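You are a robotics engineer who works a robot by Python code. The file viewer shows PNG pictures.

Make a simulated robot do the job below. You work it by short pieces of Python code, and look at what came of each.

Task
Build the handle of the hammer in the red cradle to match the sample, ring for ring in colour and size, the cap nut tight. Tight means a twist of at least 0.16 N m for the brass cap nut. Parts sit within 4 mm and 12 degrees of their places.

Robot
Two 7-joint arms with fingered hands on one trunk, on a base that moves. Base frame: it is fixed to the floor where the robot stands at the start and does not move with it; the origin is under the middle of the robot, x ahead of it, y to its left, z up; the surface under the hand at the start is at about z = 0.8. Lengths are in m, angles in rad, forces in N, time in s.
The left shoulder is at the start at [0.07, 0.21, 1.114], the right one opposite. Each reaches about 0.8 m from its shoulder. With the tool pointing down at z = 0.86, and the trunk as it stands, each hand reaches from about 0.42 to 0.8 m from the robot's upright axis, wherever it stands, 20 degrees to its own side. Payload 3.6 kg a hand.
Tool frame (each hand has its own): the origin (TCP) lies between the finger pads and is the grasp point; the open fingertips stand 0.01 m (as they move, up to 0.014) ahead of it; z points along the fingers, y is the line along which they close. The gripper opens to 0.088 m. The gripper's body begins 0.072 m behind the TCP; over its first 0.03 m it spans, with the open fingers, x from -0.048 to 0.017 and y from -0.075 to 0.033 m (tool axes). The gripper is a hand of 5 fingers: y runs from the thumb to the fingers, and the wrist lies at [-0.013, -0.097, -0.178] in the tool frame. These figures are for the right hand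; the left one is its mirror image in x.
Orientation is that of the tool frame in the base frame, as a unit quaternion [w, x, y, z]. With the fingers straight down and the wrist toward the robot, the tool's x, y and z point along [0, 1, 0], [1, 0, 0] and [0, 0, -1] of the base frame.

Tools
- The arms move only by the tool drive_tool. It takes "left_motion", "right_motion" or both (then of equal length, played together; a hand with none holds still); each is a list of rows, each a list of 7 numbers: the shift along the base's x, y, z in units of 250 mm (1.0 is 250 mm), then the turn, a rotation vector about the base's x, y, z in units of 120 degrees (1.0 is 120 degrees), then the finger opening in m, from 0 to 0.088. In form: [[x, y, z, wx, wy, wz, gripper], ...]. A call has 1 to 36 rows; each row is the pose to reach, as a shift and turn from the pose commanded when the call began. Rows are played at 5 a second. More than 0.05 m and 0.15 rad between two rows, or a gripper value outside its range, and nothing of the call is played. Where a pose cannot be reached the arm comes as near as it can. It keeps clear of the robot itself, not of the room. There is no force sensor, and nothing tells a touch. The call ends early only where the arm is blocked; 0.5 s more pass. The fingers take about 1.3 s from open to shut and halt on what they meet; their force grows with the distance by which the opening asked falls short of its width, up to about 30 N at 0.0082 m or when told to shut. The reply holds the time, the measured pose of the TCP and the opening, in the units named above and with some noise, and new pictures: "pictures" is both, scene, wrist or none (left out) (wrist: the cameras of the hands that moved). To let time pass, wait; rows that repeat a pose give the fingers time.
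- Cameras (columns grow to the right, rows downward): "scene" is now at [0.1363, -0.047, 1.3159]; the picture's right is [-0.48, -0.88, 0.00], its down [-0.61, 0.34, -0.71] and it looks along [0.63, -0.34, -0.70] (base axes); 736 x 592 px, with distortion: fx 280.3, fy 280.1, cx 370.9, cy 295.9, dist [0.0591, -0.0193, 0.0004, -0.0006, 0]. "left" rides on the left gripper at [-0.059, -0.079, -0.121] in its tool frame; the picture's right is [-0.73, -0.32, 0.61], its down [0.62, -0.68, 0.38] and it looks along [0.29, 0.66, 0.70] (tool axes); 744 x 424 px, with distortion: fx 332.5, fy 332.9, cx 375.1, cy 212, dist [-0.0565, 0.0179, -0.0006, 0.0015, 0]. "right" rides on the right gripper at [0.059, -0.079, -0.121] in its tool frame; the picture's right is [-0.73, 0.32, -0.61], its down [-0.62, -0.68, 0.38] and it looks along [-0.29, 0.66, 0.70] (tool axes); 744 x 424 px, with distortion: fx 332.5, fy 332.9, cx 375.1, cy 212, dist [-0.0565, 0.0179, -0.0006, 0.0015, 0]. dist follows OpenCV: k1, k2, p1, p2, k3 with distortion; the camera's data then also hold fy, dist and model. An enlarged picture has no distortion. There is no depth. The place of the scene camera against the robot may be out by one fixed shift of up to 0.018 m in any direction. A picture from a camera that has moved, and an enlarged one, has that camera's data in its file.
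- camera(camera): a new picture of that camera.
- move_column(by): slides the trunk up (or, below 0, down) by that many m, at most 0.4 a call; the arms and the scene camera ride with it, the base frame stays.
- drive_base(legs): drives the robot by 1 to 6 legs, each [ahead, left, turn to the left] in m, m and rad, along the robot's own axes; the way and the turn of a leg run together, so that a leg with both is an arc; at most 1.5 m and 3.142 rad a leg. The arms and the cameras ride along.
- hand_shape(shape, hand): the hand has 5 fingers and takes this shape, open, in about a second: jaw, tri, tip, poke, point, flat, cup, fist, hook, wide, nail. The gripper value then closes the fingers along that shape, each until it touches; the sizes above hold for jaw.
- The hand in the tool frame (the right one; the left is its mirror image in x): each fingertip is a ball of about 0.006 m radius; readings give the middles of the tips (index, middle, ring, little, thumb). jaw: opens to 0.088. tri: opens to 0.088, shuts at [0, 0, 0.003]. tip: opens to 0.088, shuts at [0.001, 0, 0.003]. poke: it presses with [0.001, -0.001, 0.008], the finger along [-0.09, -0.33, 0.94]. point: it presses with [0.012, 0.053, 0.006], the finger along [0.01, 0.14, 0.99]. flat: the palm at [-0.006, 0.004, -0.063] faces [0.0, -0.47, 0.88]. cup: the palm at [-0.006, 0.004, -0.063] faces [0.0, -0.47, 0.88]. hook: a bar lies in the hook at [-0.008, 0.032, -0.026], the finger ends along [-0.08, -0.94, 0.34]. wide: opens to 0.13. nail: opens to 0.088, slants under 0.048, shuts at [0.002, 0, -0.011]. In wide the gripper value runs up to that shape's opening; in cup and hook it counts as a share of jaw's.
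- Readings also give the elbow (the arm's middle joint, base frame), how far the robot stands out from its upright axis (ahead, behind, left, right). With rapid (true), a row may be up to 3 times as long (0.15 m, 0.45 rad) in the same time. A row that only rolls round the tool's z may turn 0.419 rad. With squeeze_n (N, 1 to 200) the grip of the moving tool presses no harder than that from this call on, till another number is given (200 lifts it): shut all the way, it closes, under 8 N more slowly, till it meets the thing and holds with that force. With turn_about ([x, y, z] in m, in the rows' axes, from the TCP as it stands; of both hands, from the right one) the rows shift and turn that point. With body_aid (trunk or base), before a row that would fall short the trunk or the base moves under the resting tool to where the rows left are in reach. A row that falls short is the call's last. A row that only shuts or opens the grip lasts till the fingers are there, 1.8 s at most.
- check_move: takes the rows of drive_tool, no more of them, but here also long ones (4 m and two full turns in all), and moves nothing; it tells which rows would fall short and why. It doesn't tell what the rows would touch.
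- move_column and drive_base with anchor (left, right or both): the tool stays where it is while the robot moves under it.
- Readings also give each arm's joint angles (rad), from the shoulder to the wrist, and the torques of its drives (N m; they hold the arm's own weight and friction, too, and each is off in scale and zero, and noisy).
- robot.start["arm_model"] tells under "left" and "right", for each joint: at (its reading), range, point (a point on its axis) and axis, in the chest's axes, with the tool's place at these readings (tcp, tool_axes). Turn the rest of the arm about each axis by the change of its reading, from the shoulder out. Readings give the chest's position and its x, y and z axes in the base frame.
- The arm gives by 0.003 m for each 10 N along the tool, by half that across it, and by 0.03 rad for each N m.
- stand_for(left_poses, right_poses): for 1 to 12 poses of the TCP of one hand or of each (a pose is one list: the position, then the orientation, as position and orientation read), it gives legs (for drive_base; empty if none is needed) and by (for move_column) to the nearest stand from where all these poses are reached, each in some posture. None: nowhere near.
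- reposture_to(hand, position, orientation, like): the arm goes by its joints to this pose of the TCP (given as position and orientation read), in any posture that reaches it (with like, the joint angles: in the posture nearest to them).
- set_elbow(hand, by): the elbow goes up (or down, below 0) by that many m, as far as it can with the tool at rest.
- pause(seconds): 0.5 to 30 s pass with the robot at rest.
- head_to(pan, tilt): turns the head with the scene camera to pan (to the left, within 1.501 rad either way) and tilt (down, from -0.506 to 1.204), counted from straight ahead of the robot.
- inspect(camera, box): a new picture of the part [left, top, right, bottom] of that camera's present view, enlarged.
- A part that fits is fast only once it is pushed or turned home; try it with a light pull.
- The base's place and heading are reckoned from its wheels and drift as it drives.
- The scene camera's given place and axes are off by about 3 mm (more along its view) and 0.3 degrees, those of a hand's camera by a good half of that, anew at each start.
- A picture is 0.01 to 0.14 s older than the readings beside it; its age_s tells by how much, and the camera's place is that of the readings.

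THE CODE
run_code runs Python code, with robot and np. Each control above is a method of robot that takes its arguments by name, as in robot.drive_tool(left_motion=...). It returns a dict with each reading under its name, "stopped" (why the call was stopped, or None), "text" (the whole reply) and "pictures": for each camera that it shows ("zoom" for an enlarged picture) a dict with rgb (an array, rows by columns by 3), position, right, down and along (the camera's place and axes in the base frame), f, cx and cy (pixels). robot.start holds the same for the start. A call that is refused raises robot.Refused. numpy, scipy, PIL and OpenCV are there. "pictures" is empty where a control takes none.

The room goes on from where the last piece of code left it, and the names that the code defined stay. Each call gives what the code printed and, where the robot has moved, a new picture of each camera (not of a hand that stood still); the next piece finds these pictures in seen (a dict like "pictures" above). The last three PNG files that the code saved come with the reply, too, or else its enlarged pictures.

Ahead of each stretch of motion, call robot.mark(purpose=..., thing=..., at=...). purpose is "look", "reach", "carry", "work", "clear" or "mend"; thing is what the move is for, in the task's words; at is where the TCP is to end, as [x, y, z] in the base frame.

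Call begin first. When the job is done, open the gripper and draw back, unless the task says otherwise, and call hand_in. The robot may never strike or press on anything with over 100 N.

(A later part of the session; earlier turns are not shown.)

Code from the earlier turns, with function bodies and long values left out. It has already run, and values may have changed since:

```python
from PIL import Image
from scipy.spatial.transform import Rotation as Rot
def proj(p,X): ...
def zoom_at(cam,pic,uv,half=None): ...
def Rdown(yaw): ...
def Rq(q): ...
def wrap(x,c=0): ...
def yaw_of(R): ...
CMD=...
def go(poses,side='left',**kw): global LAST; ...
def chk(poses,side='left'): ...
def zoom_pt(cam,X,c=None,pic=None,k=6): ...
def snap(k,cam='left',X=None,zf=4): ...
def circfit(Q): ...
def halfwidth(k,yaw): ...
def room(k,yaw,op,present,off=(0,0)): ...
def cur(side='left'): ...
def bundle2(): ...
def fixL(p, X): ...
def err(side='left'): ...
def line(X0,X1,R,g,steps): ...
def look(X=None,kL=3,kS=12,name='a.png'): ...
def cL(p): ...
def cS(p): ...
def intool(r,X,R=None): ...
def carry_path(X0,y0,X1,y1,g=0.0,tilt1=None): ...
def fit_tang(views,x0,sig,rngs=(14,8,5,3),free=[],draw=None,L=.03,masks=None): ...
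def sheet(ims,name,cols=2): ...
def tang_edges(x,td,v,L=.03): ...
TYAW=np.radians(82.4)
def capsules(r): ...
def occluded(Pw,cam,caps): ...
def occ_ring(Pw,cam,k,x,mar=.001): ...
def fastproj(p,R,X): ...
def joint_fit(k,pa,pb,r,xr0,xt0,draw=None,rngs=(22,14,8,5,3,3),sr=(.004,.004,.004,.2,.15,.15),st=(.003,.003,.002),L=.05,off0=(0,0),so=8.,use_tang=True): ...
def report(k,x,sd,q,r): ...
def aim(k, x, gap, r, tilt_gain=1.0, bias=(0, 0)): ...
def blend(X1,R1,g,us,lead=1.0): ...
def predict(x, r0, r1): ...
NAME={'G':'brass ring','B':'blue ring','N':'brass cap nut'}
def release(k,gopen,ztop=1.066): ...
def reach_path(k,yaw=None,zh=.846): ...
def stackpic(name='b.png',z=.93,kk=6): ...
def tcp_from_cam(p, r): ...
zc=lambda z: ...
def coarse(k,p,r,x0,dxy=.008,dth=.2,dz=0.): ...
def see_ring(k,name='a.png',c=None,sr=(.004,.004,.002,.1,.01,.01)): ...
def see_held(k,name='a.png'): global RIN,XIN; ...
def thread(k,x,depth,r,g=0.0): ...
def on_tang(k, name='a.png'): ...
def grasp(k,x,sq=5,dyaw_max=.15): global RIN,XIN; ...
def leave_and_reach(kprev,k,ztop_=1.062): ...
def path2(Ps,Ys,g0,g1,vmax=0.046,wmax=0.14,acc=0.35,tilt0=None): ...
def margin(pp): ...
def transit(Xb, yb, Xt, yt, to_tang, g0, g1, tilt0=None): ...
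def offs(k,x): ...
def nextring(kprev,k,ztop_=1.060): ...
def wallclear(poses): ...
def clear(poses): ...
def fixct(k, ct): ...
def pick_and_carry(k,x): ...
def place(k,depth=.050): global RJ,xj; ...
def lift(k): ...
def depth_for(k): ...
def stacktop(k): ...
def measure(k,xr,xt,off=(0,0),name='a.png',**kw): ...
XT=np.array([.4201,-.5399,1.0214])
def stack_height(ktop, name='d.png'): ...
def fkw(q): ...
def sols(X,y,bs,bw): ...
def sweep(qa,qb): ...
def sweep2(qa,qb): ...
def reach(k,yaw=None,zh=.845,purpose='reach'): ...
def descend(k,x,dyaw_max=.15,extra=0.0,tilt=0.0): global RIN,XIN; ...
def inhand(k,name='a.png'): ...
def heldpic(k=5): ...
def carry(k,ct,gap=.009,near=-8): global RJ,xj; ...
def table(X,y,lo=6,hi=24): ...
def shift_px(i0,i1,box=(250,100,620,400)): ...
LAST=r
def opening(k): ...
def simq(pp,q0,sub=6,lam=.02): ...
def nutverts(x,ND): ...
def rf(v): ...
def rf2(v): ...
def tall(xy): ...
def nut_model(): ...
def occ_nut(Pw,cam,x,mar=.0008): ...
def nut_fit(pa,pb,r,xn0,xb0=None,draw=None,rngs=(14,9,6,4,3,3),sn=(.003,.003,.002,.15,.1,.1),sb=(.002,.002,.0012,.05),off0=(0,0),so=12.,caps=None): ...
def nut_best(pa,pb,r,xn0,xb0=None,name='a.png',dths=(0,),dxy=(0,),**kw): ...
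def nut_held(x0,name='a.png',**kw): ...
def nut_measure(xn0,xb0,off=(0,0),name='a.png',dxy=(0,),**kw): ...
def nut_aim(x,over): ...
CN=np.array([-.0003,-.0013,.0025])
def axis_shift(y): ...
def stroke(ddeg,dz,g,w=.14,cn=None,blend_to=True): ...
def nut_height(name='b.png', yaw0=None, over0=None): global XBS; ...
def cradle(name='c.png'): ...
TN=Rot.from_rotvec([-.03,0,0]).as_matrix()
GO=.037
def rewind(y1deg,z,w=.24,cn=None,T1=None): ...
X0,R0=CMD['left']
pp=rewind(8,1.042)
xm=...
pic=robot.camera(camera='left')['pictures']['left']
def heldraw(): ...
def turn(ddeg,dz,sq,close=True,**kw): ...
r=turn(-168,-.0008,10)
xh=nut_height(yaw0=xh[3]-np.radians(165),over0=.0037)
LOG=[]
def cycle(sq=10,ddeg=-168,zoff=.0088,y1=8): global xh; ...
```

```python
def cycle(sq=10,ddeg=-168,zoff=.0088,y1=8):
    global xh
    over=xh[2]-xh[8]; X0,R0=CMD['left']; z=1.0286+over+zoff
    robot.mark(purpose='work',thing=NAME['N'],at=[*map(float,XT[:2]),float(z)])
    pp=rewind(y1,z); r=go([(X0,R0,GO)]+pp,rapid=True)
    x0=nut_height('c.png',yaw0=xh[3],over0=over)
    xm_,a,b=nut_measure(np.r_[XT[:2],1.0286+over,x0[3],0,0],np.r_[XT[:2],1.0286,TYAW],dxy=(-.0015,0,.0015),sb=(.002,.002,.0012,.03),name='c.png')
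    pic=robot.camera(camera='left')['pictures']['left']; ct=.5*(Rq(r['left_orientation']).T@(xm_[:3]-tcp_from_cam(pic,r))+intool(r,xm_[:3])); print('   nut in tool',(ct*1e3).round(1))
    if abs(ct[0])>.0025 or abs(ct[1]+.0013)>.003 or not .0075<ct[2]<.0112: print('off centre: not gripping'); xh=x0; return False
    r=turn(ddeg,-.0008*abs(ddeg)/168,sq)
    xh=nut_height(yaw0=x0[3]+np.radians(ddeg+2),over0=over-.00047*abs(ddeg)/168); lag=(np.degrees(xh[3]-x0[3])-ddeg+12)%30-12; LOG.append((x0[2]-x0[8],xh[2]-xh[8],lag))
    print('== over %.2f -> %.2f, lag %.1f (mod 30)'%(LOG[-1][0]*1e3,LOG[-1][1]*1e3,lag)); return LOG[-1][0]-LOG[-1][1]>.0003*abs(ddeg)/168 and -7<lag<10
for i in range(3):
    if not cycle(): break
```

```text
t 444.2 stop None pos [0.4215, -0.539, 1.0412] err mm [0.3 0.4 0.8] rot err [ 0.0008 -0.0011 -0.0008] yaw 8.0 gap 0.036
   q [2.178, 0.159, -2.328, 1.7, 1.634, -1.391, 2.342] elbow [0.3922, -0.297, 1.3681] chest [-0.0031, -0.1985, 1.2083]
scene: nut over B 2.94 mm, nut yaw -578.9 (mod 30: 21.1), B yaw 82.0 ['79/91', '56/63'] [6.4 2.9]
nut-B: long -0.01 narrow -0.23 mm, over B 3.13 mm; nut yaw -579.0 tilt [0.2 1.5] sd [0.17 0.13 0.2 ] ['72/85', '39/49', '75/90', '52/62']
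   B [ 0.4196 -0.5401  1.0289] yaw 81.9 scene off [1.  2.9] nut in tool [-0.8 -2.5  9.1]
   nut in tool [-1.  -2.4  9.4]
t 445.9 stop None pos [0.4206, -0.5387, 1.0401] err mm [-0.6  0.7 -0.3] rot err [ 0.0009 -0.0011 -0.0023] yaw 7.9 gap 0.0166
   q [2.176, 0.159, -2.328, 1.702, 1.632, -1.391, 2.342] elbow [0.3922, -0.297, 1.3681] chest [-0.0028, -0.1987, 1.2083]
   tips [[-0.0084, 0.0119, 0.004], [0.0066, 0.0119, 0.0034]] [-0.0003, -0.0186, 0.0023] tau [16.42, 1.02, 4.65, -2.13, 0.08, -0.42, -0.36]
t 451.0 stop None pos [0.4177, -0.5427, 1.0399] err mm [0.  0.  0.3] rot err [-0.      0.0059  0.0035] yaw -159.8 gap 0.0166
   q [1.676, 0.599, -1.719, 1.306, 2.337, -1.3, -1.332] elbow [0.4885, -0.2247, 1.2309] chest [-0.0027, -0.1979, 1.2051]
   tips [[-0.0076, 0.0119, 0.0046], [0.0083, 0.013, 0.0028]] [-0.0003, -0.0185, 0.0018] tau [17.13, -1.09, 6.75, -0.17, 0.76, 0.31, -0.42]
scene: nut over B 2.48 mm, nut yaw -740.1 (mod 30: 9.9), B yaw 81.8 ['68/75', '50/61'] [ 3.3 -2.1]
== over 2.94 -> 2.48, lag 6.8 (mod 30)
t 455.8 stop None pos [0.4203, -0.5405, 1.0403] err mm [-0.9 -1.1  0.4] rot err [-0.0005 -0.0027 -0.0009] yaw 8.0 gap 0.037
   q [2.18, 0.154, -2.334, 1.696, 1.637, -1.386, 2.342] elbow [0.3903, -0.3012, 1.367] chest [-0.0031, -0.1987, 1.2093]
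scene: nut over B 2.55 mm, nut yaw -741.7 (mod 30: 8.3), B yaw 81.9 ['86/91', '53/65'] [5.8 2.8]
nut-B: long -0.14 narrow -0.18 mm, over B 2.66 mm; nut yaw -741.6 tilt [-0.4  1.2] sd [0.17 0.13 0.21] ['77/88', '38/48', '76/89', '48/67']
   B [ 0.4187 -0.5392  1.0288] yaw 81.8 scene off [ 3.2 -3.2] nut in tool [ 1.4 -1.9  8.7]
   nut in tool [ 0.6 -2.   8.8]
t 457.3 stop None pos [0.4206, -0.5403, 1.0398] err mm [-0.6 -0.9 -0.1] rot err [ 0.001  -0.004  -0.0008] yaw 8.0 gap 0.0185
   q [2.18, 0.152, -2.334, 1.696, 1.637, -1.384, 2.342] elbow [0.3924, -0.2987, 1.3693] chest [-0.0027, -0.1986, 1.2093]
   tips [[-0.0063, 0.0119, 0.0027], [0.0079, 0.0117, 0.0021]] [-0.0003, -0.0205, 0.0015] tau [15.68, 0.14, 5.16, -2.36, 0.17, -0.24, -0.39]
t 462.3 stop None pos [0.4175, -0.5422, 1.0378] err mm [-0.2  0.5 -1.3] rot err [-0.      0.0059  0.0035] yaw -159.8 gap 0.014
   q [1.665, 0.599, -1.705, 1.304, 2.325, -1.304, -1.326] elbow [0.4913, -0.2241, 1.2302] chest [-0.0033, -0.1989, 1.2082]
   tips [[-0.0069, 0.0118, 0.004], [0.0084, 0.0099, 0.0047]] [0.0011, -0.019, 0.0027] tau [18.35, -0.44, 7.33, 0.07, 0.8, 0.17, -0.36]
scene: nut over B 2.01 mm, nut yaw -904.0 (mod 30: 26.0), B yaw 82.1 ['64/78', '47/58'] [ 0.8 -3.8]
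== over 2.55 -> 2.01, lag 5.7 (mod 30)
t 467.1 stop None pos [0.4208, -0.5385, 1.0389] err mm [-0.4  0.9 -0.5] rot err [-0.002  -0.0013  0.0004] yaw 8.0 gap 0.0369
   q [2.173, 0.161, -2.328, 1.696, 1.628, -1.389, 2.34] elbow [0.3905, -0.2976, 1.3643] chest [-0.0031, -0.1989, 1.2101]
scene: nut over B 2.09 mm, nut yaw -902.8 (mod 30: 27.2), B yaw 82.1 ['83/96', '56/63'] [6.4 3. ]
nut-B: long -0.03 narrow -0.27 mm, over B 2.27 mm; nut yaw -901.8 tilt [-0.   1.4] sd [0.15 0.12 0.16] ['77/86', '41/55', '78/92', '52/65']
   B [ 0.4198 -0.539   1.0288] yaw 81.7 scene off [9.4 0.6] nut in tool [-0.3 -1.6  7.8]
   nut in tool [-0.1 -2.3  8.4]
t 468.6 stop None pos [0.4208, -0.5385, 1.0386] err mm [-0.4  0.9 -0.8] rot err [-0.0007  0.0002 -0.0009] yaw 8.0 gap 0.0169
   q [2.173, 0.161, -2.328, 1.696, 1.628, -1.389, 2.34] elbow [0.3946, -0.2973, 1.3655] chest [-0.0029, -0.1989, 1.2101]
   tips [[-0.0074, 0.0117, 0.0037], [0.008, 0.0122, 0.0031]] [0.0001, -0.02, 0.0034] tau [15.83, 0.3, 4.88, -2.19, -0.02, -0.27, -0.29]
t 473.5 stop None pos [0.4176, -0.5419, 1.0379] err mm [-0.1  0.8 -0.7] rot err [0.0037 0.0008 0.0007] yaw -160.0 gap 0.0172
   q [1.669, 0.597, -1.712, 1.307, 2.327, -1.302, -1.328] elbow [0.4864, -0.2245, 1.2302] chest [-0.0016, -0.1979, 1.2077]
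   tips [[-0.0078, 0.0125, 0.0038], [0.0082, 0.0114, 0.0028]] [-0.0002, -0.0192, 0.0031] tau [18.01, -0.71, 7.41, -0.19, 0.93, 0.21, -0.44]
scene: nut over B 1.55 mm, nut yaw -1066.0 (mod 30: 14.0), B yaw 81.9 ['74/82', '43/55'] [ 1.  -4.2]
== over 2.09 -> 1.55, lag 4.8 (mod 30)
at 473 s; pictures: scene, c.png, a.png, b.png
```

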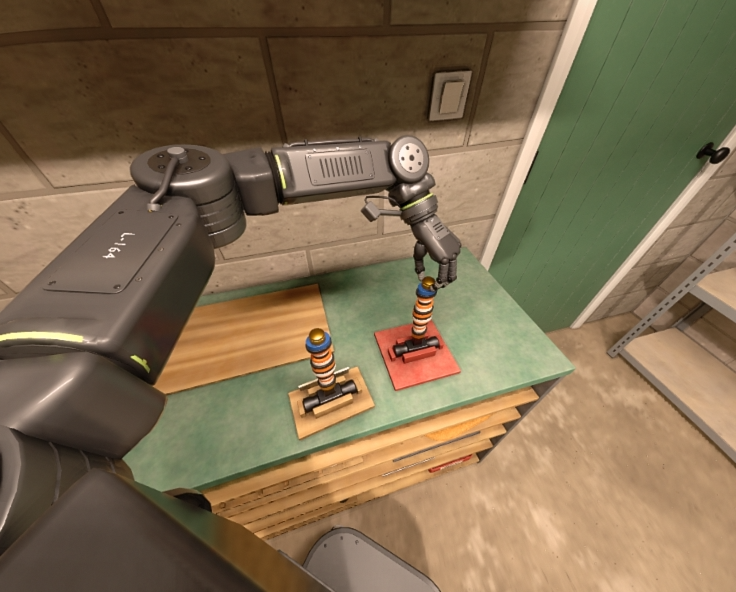

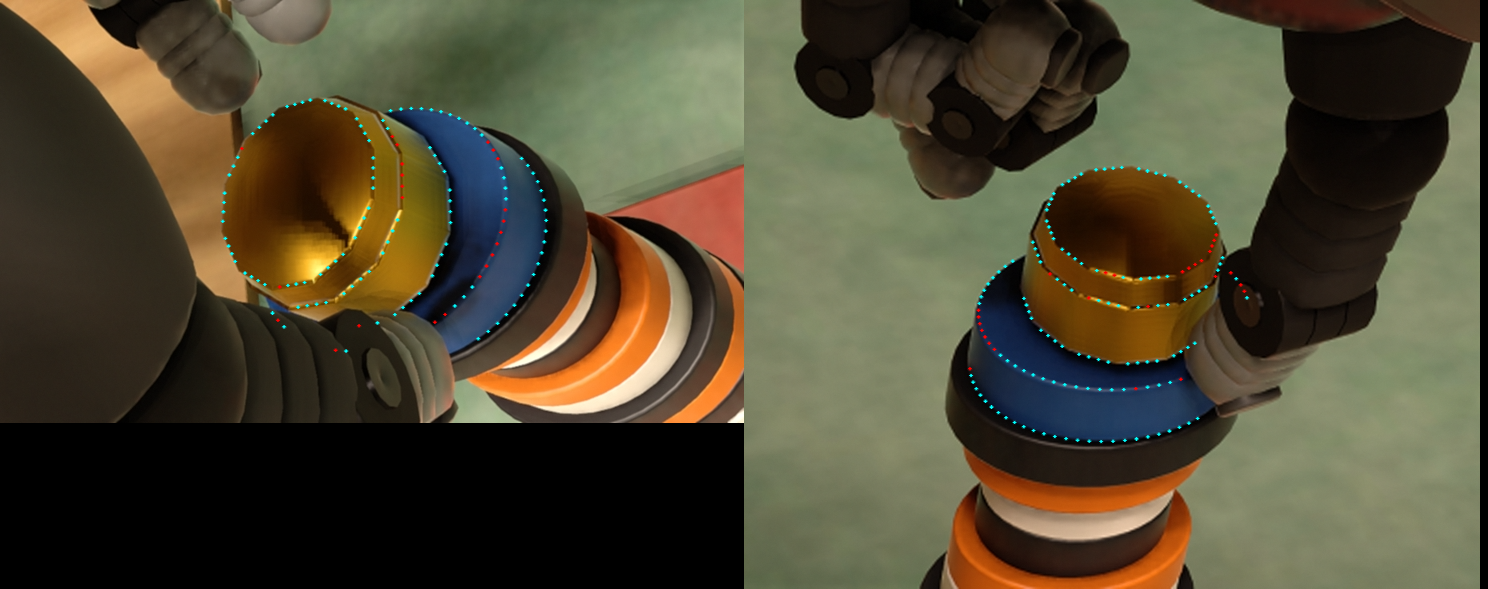

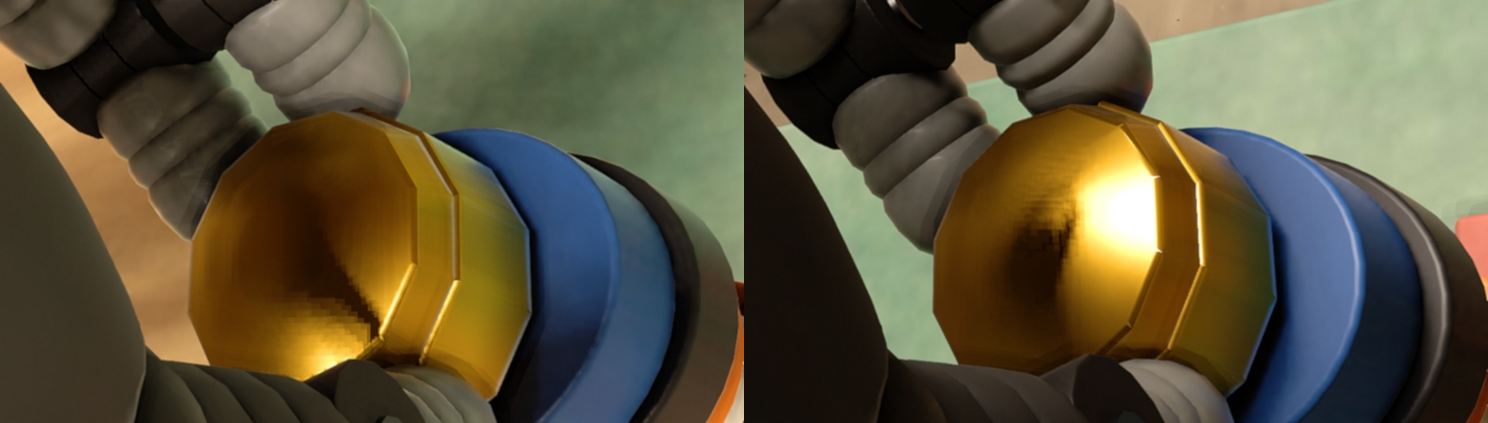

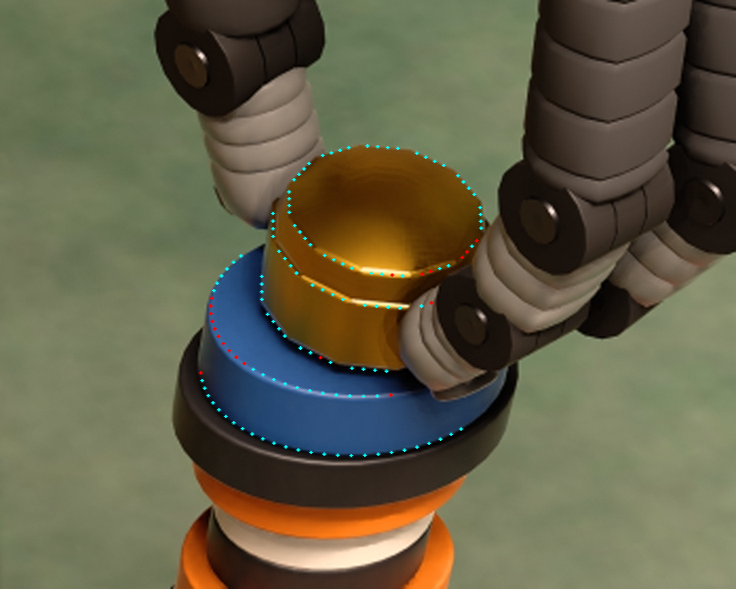

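```python
for zo in (.0094,.0098):
    if not cycle(zoff=zo): break
cradle('d.png');
```

```text
t 478.3 stop None pos [0.4204, -0.539, 1.0398] err mm [-0.8  0.4  0.2] rot err [-0.002  -0.0013 -0.0009] yaw 8.0 gap 0.0351
   q [2.18, 0.155, -2.332, 1.698, 1.637, -1.388, 2.342] elbow [0.3912, -0.3008, 1.3682] chest [-0.0044, -0.1992, 1.2086]
scene: nut over B 1.66 mm, nut yaw -1066.1 (mod 30: 13.9), B yaw 82.0 ['79/92', '52/62'] [4.9 3.6]
nut-B: long -0.10 narrow -0.11 mm, over B 1.73 mm; nut yaw -1067.6 tilt [-0.3  1.2] sd [0.17 0.12 0.17] ['73/88', '38/50', '73/87', '51/60']
   B [ 0.4192 -0.5403  1.029 ] yaw 81.6 scene off [-2.2  3. ] nut in tool [-1.2 -1.8  9. ]
   nut in tool [-0.8 -1.9  9.8]
t 479.7 stop None pos [0.4211, -0.5399, 1.0401] err mm [-0.1 -0.5  0.5] rot err [ 0.0008 -0.0011 -0.0008] yaw 8.0 gap 0.0172
   q [2.178, 0.157, -2.334, 1.698, 1.635, -1.386, 2.342] elbow [0.3904, -0.3005, 1.3681] chest [-0.004, -0.1996, 1.2085]
   tips [[-0.0087, 0.0106, 0.0036], [0.0086, 0.0108, 0.0029]] [-0.0001, -0.0199, 0.0019] tau [16.51, 0.99, 4.76, -1.94, 0.14, -0.49, -0.35]
t 485.0 stop None pos [0.418, -0.5423, 1.0382] err mm [ 0.3  0.4 -0.6] rot err [0.0021 0.002  0.0007] yaw -160.0 gap 0.0153
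   q [1.669, 0.595, -1.719, 1.306, 2.328, -1.299, -1.332] elbow [0.4903, -0.2263, 1.2323] chest [-0.0025, -0.1992, 1.2098]
   tips [[-0.0072, 0.0099, 0.0044], [0.0086, 0.0108, 0.0029]] [-0.0001, -0.0199, 0.0019] tau [18.69, -0.66, 7.33, 0.16, 0.89, 0.43, -0.39]
scene: nut over B 1.69 mm, nut yaw -1235.7 (mod 30: 24.3), B yaw 81.9 ['58/65', '51/61'] [-2.1 -6.7]
== over 1.66 -> 1.69, lag -1.6 (mod 30)
at 485 s; pictures: scene, a.png, b.png, d.png
```

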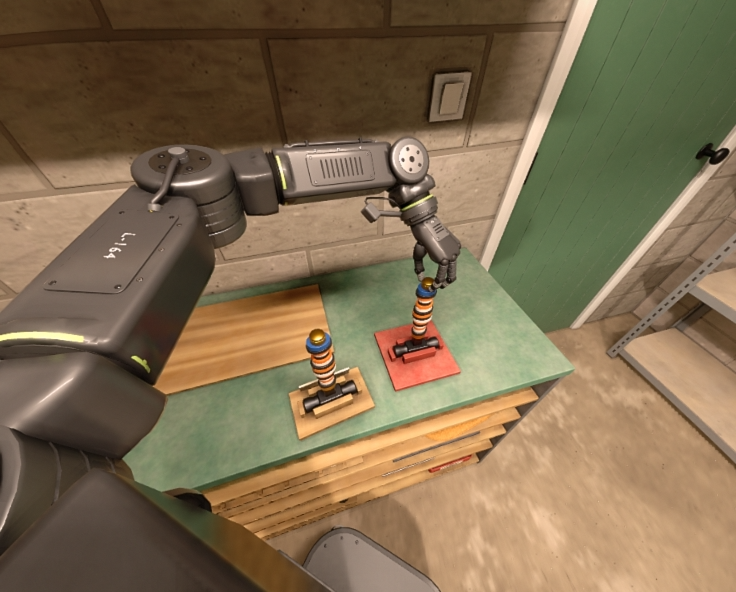

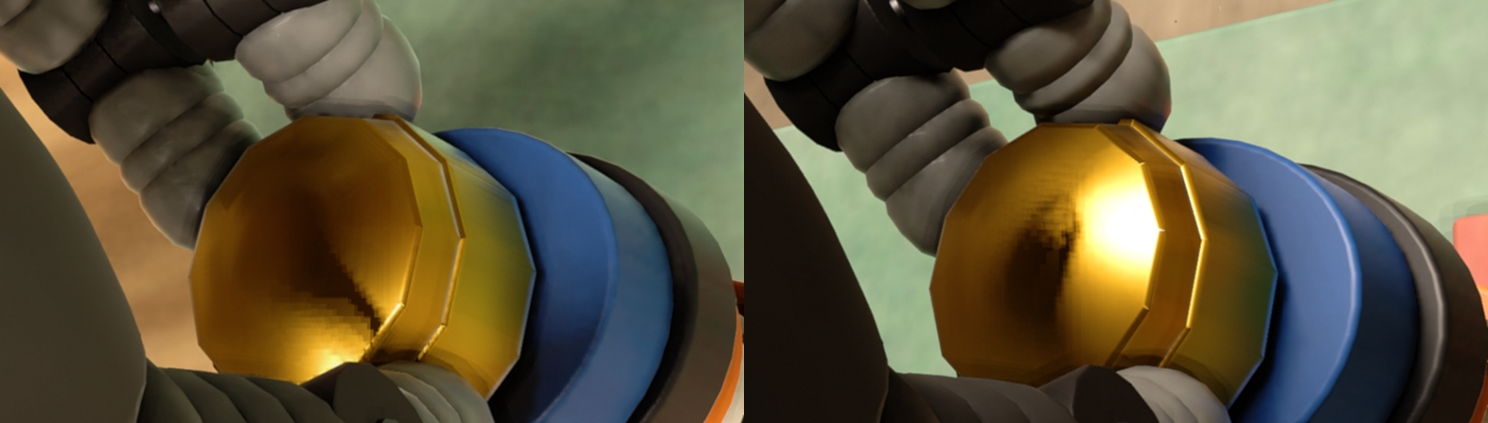

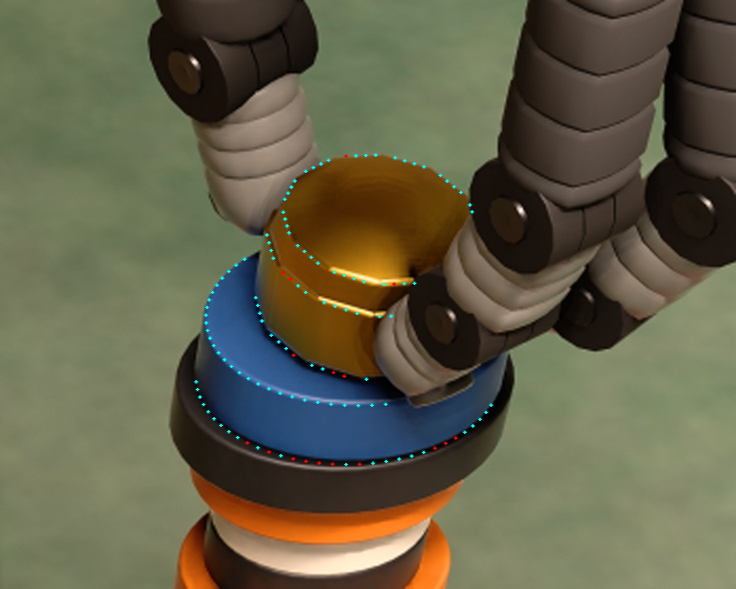

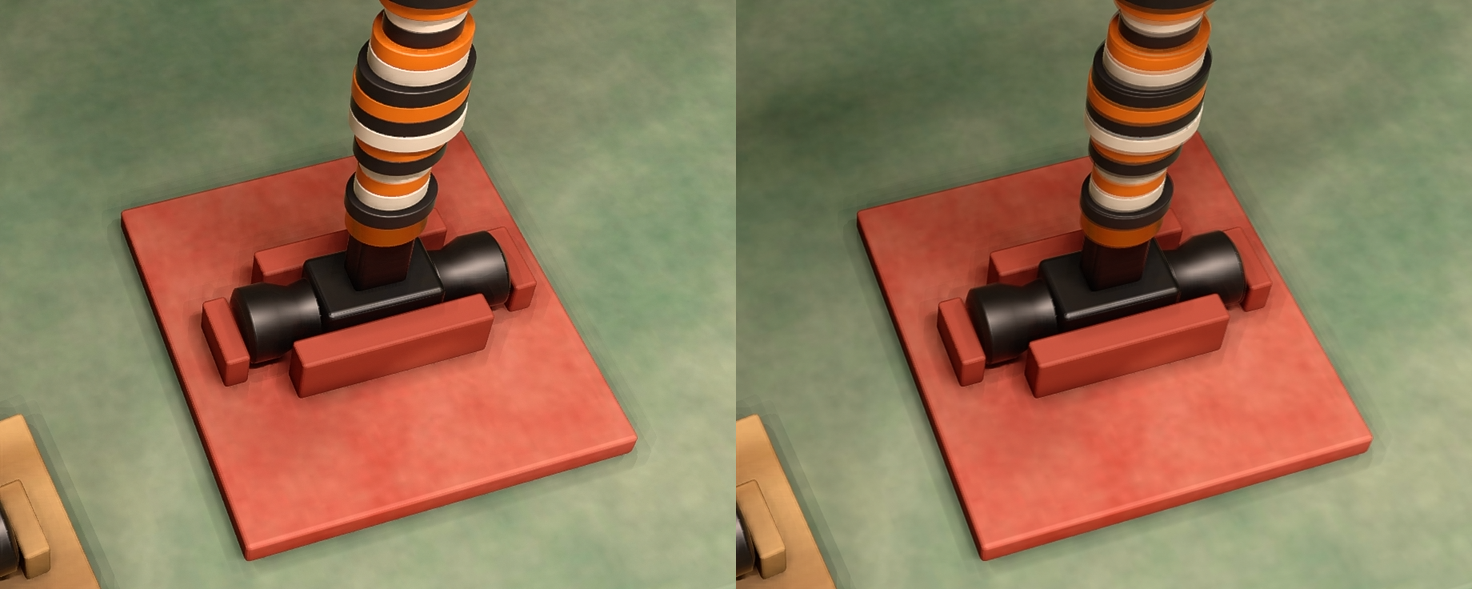

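```python
def nut_height(name='b.png',yaw0=None,over0=None):
    ps=robot.camera(camera='scene')['pictures']['scene']; b=zoom_at('scene',ps,proj(cS(ps),np.r_[XT[:2],1.032]),(736/32,592/32)); P=cS(b); best=None
    y0=xm[3] if yaw0 is None else yaw0; o0=xm[2]-xm[8] if over0 is None else over0
    for dth in (-.17,0,.17):
        for dz in (-.0007,0,.0007):
          for of in ((0,0),(3,-6),(3,6)):
            dr=[]; o=nut_fit(None,P,LAST,np.r_[XT[:2],1.0286+o0+dz,y0+dth,0,0],np.r_[XT[:2],1.0286,TYAW],draw=dr,sn=(1e-5,1e-5,.002,.15,.001,.001),sb=(1e-5,1e-5,1e-5,.03),so=20.,rngs=(10,6,4,3,3),off0=of)
            if best is None or o[3]>best[0][3]: best=(o,dr)
    x=best[0][0]; print('scene: nut over B %.2f mm, nut yaw %.1f (mod 30: %.1f), B yaw %.1f'%((x[2]-x[8])*1e3,np.degrees(x[3]),np.degrees(x[3])%30,np.degrees(x[9])),best[0][2],x[10:].round(1)); Image.fromarray(np.hstack([best[1][0],b['rgb']])).save(name); return x
xh=nut_height(yaw0=xh[3],over0=.0012)
xm_,a,b=nut_measure(np.r_[XT[0]-.001,XT[1]-.002,1.0298,xh[3],0,0],np.r_[XT[0]-.001,XT[1]-.002,1.0286,TYAW],dxy=(-.0015,0,.0015),sb=(.002,.002,.0012,.03),name='c.png')
```

```text
scene: nut over B 1.65 mm, nut yaw -1235.1 (mod 30: 24.9), B yaw 81.9 ['57/65', '51/61'] [-2.  -6.7]
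nut-B: long -0.06 narrow -0.20 mm, over B 1.74 mm; nut yaw -1234.2 tilt [1.4 1.8] sd [0.15 0.14 0.16] ['63/69', '45/49', '54/61', '53/62']
   B [ 0.4198 -0.5408  1.0279] yaw 82.2 scene off [-9.8 -8.4] nut in tool [-0.8 -2.2  8.5]
at 485 s; pictures: b.png, c.png
```

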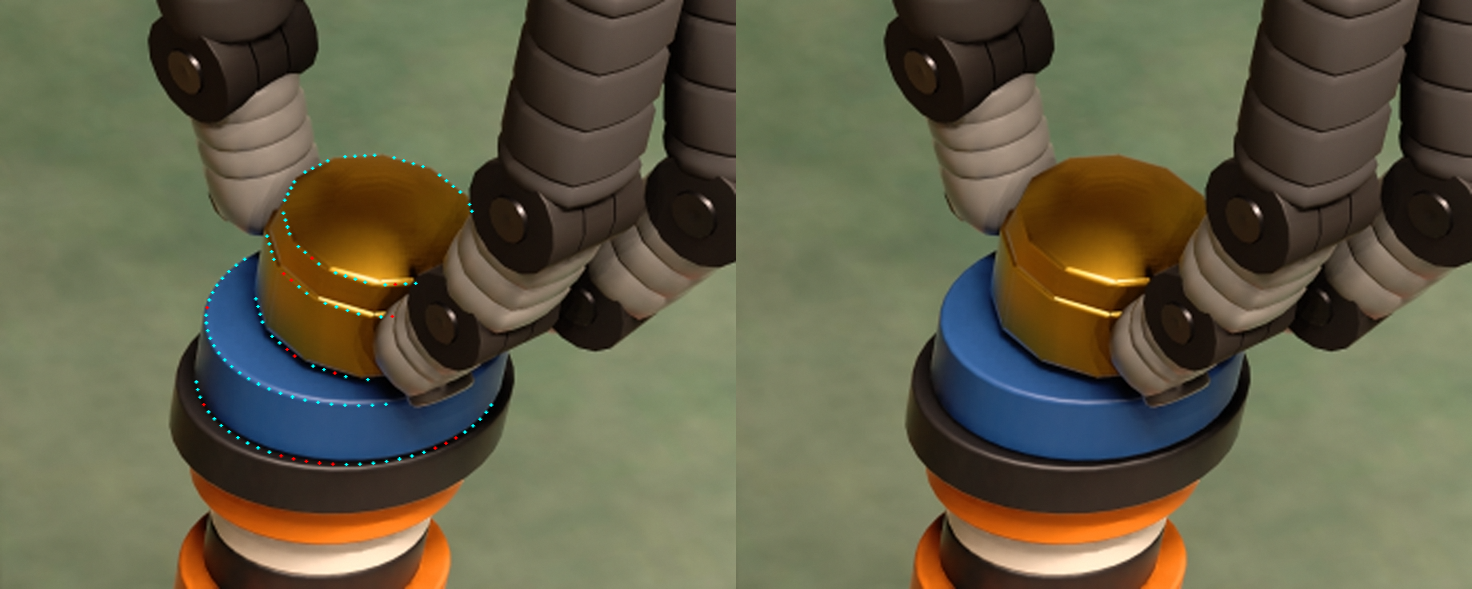

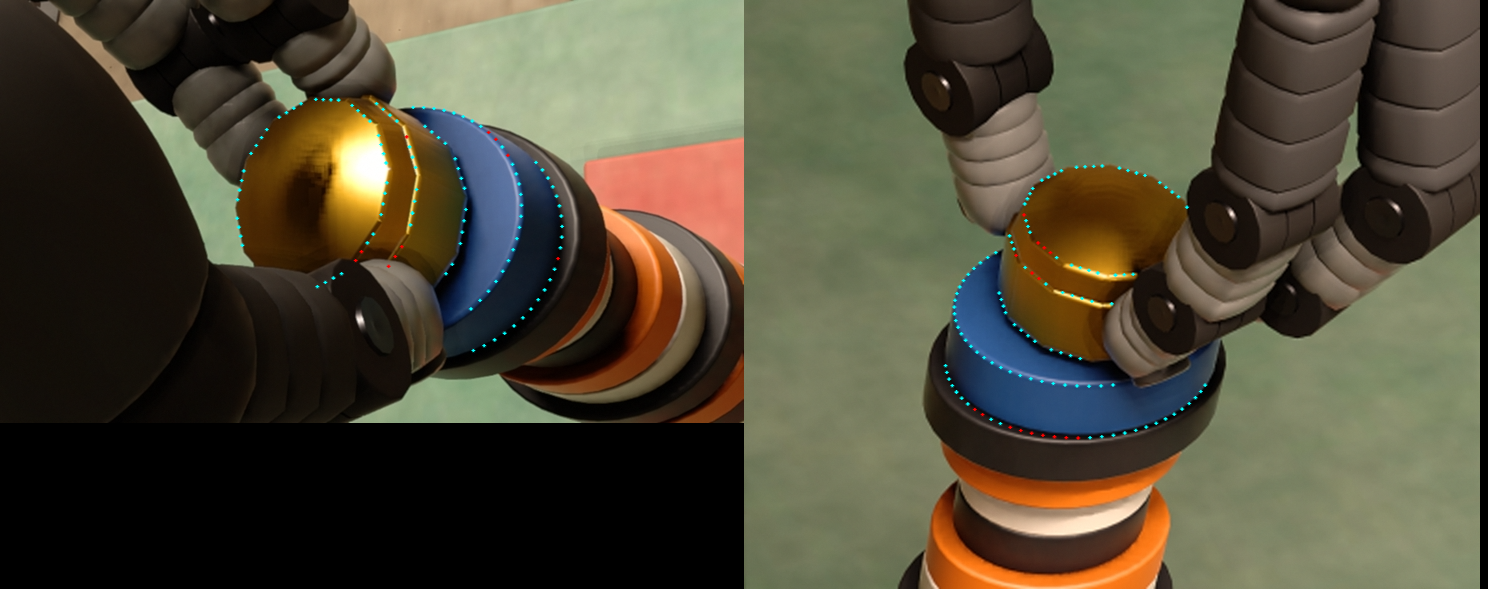

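```python
xh[2]=xh[8]+.0012
print(cycle(zoff=.0097))
```

```text
t 490.2 stop None pos [0.4202, -0.5403, 1.0403] err mm [-1.  -0.9  0.8] rot err [-0.002  -0.0013  0.0004] yaw 8.0 gap 0.0366
   q [2.173, 0.155, -2.328, 1.695, 1.632, -1.389, 2.34] elbow [0.3898, -0.3004, 1.3658] chest [-0.0032, -0.1972, 1.2088]
scene: nut over B 1.20 mm, nut yaw -1233.4 (mod 30: 26.6), B yaw 81.9 ['92/96', '58/68'] [4.8 3.7]
nut-B: long -0.29 narrow -0.40 mm, over B 1.92 mm; nut yaw -1232.9 tilt [0.1 1.3] sd [0.15 0.12 0.19] ['75/87', '39/47', '84/96', '46/72']
   B [ 0.421  -0.5384  1.0292] yaw 82.5 scene off [13.3 10.7] nut in tool [1.6 0.3 9.2]
   nut in tool [ 1.1 -0.7  9.7]
t 491.7 stop None pos [0.4204, -0.5399, 1.0398] err mm [-0.8 -0.5  0.3] rot err [ 0.0006  0.0017 -0.0008] yaw 8.0 gap 0.0171
   q [2.173, 0.157, -2.328, 1.696, 1.632, -1.389, 2.34] elbow [0.3898, -0.3004, 1.3658] chest [-0.0028, -0.1972, 1.2088]
   tips [[-0.0069, 0.0121, 0.0031], [0.0076, 0.0124, 0.0037]] [0.0005, -0.02, 0.0015] tau [16.59, 0.5, 5.3, -2.19, 0.12, -0.26, -0.4]
t 496.7 stop None pos [0.4181, -0.543, 1.0381] err mm [ 0.4 -0.3 -0.6] rot err [0.0021 0.002  0.0019] yaw -159.9 gap 0.0101
   q [1.663, 0.595, -1.709, 1.3, 2.323, -1.304, -1.332] elbow [0.492, -0.2253, 1.2293] chest [-0.0028, -0.1983, 1.2081]
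   tips [[-0.0074, 0.0116, 0.0044], [0.0077, -0.0002, 0.0002]] [0.0036, -0.0122, 0.0017] tau [16.07, -0.02, 5.84, 0.18, 0.6, -0.51, -0.35]
scene: nut over B -0.65 mm, nut yaw -1385.4 (mod 30: 24.6), B yaw 82.2 ['36/52', '28/45'] [3.4 2.1]
== over 1.20 -> -0.65, lag 16.1 (mod 30)
False
at 497 s; pictures: scene, left, c.png, a.png, b.png
```

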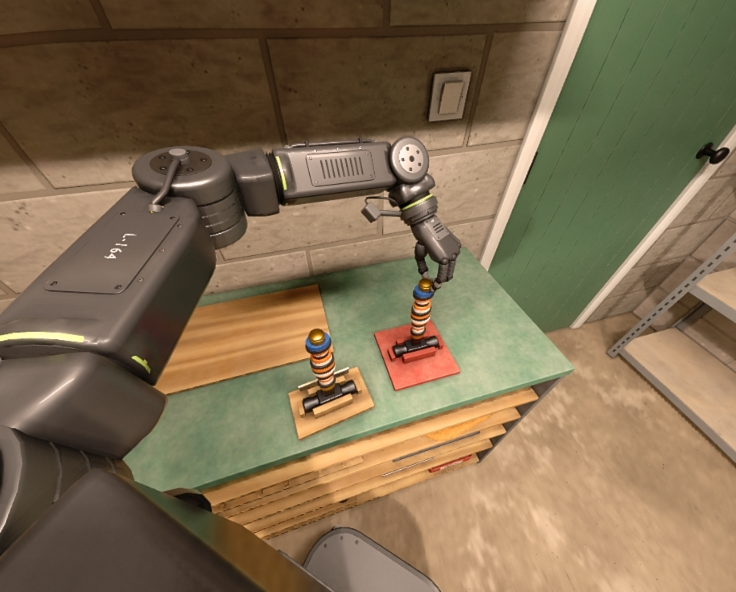

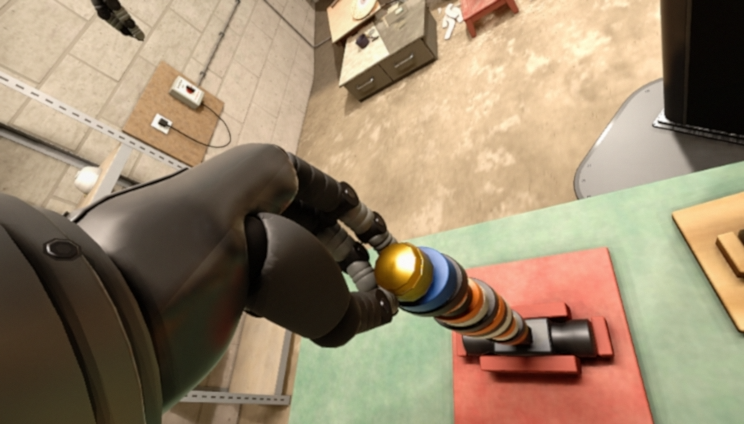

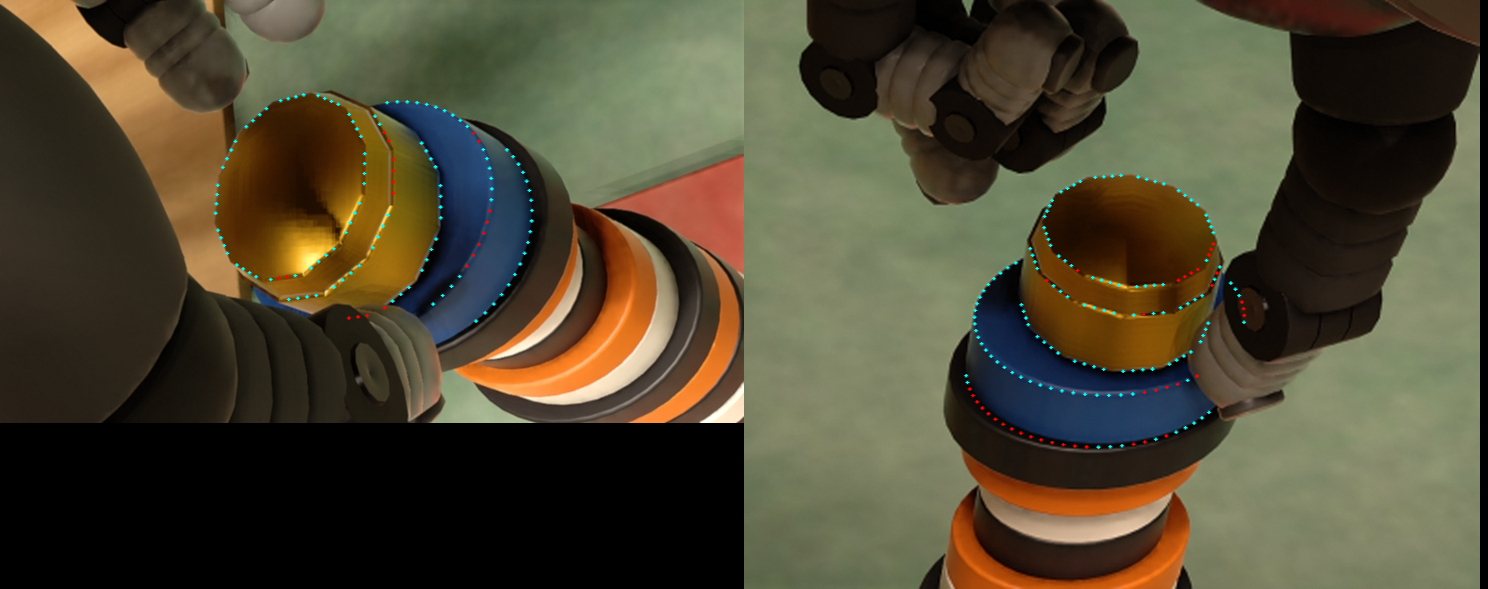

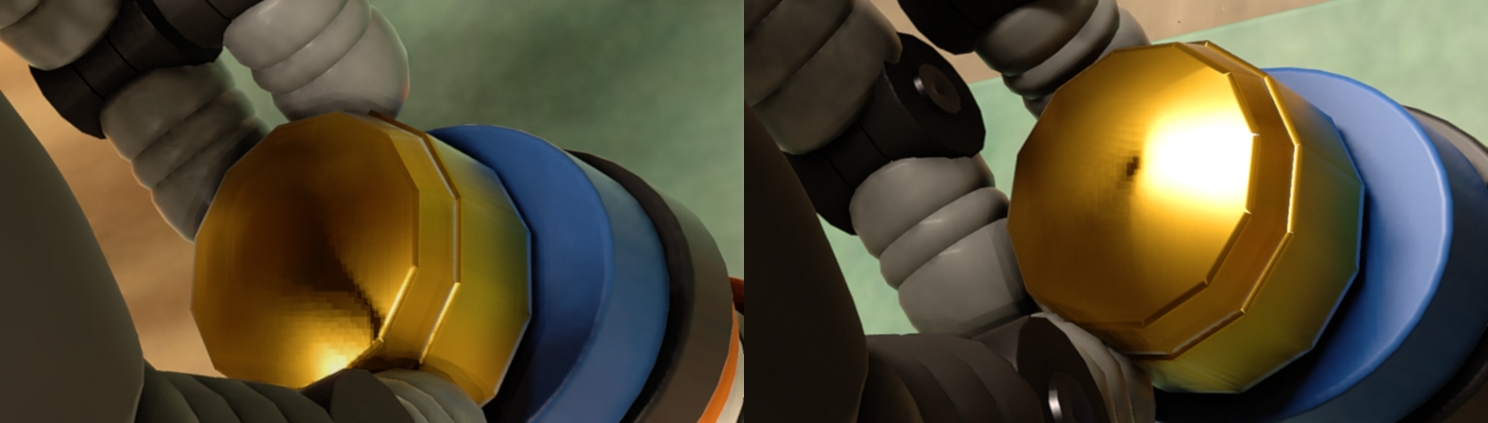

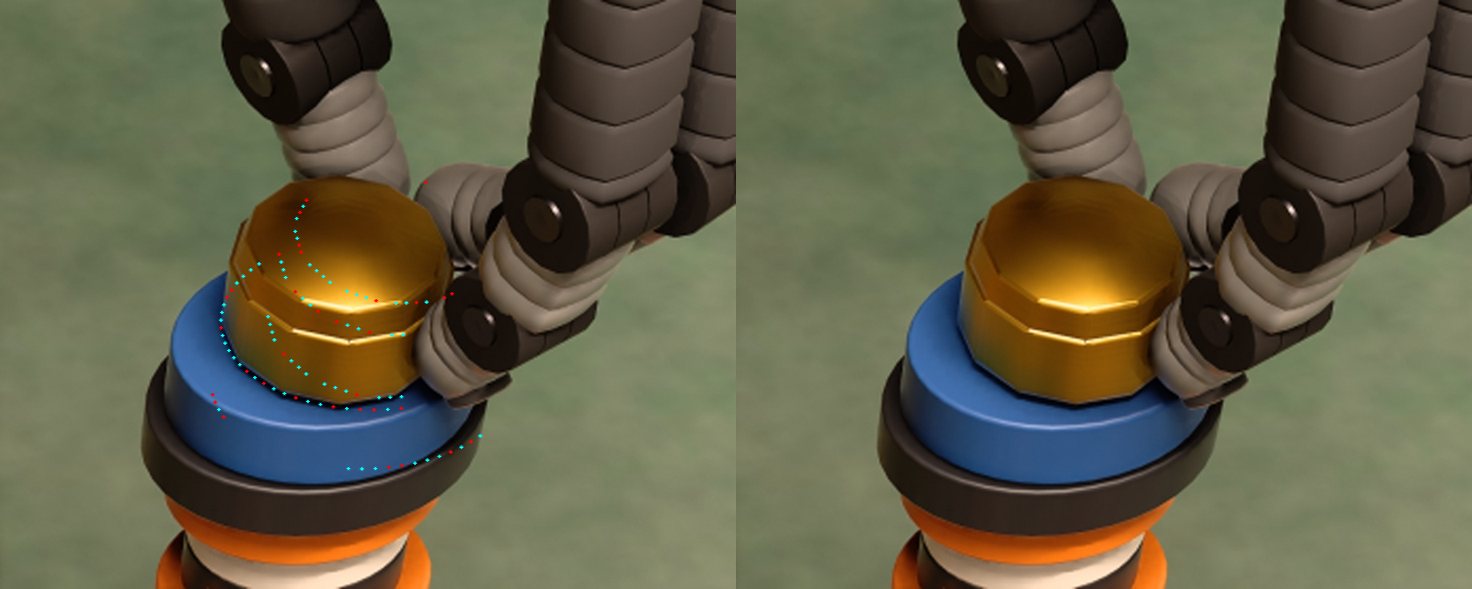

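```python
cradle('a.png'); p=stackpic('b.png',.93,5)
a=zoom_pt('left',np.r_[XT[:2],.86],None,None,3); Image.fromarray(a['rgb']).save('c.png')
```

```text
at 497 s; pictures: a.png, b.png, c.png
```

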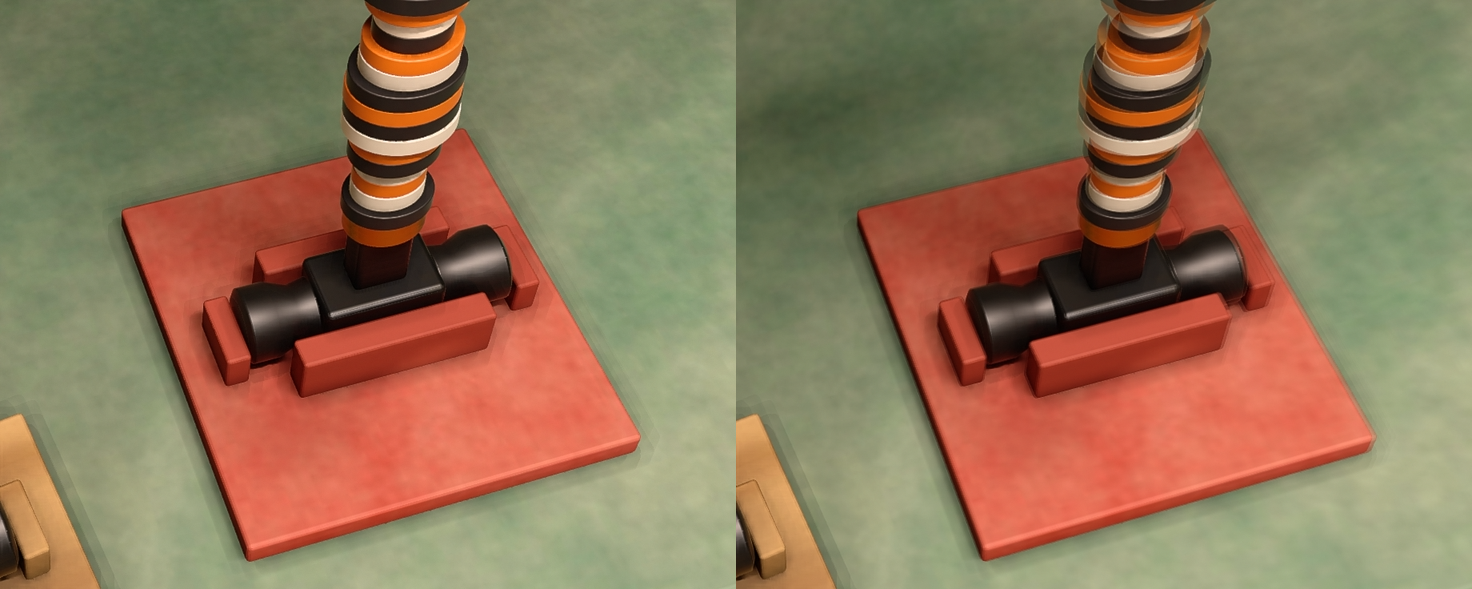

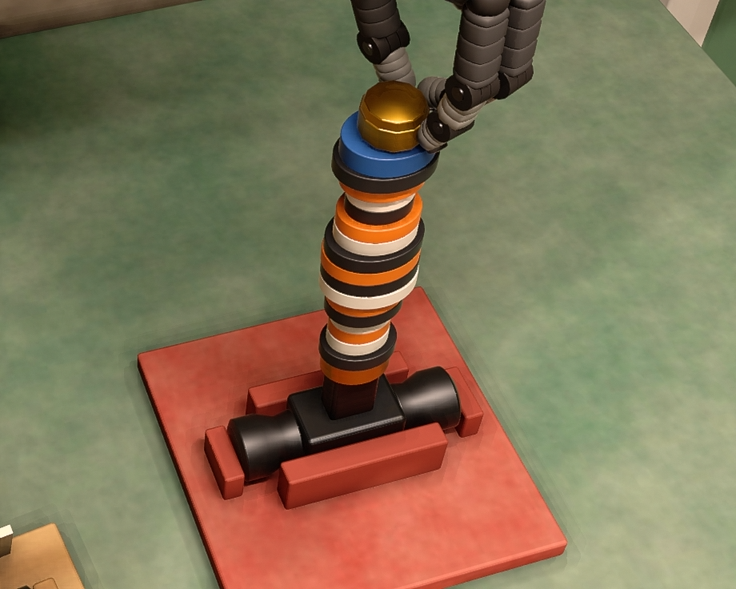

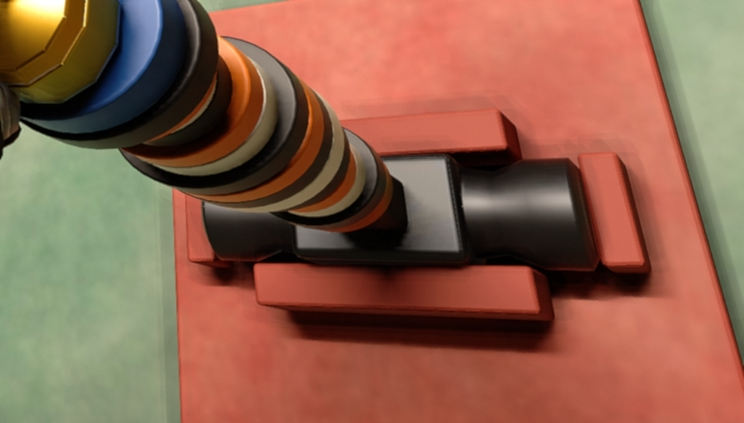

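```python
X0,R0=CMD['left']; robot.mark(purpose='mend',thing=NAME['N'],at=list(map(float,X0)))
r=go([(X0,R0,.017),(X0,R0,.025),(X0,R0,.038)]); print(r['left_joint torques'],r['left_fingertips'][:2],r['left_fingertips'][4])
xh=nut_height(yaw0=xh[3],over0=.0008); cradle('a.png')
xm_,a,b=nut_measure(np.r_[XT[0]-.001,XT[1]-.002,1.0294,xh[3],0,0],np.r_[XT[0]-.001,XT[1]-.002,1.0286,TYAW],dxy=(-.0015,0,.0015),sb=(.002,.002,.0012,.03),name='c.png')
```

```text
t 498.7 stop None pos [0.4184, -0.5432, 1.0372] err mm [ 0.7 -0.5 -1.5] rot err [0.001  0.0003 0.0035] yaw -159.8 gap 0.0386
   q [1.663, 0.597, -1.71, 1.304, 2.321, -1.302, -1.328] elbow [0.492, -0.2253, 1.2293] chest [-0.0021, -0.1989, 1.2098]
[17.62, -0.67, 6.79, 0.4, 0.98, 0.13, -0.37] [[-0.0076, 0.0249, 0.0027], [0.0066, 0.0252, 0.0026]] [0.0, -0.0264, 0.0014]
scene: nut over B 1.52 mm, nut yaw -1405.5 (mod 30: 4.5), B yaw 83.2 ['77/96', '70/81'] [1.3 6.2]
nut-B: long 0.48 narrow 0.23 mm, over B 1.59 mm; nut yaw -1407.5 tilt [ 2.1 -0.2] sd [0.12 0.13 0.13] ['79/92', '51/60', '90/96', '65/74']
   B [ 0.4184 -0.5417  1.0287] yaw 81.9 scene off [-16.4   3.1] nut in tool [-1.7 -1.1  6.9]
at 499 s; pictures: scene, left, b.png, a.png, c.png
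```

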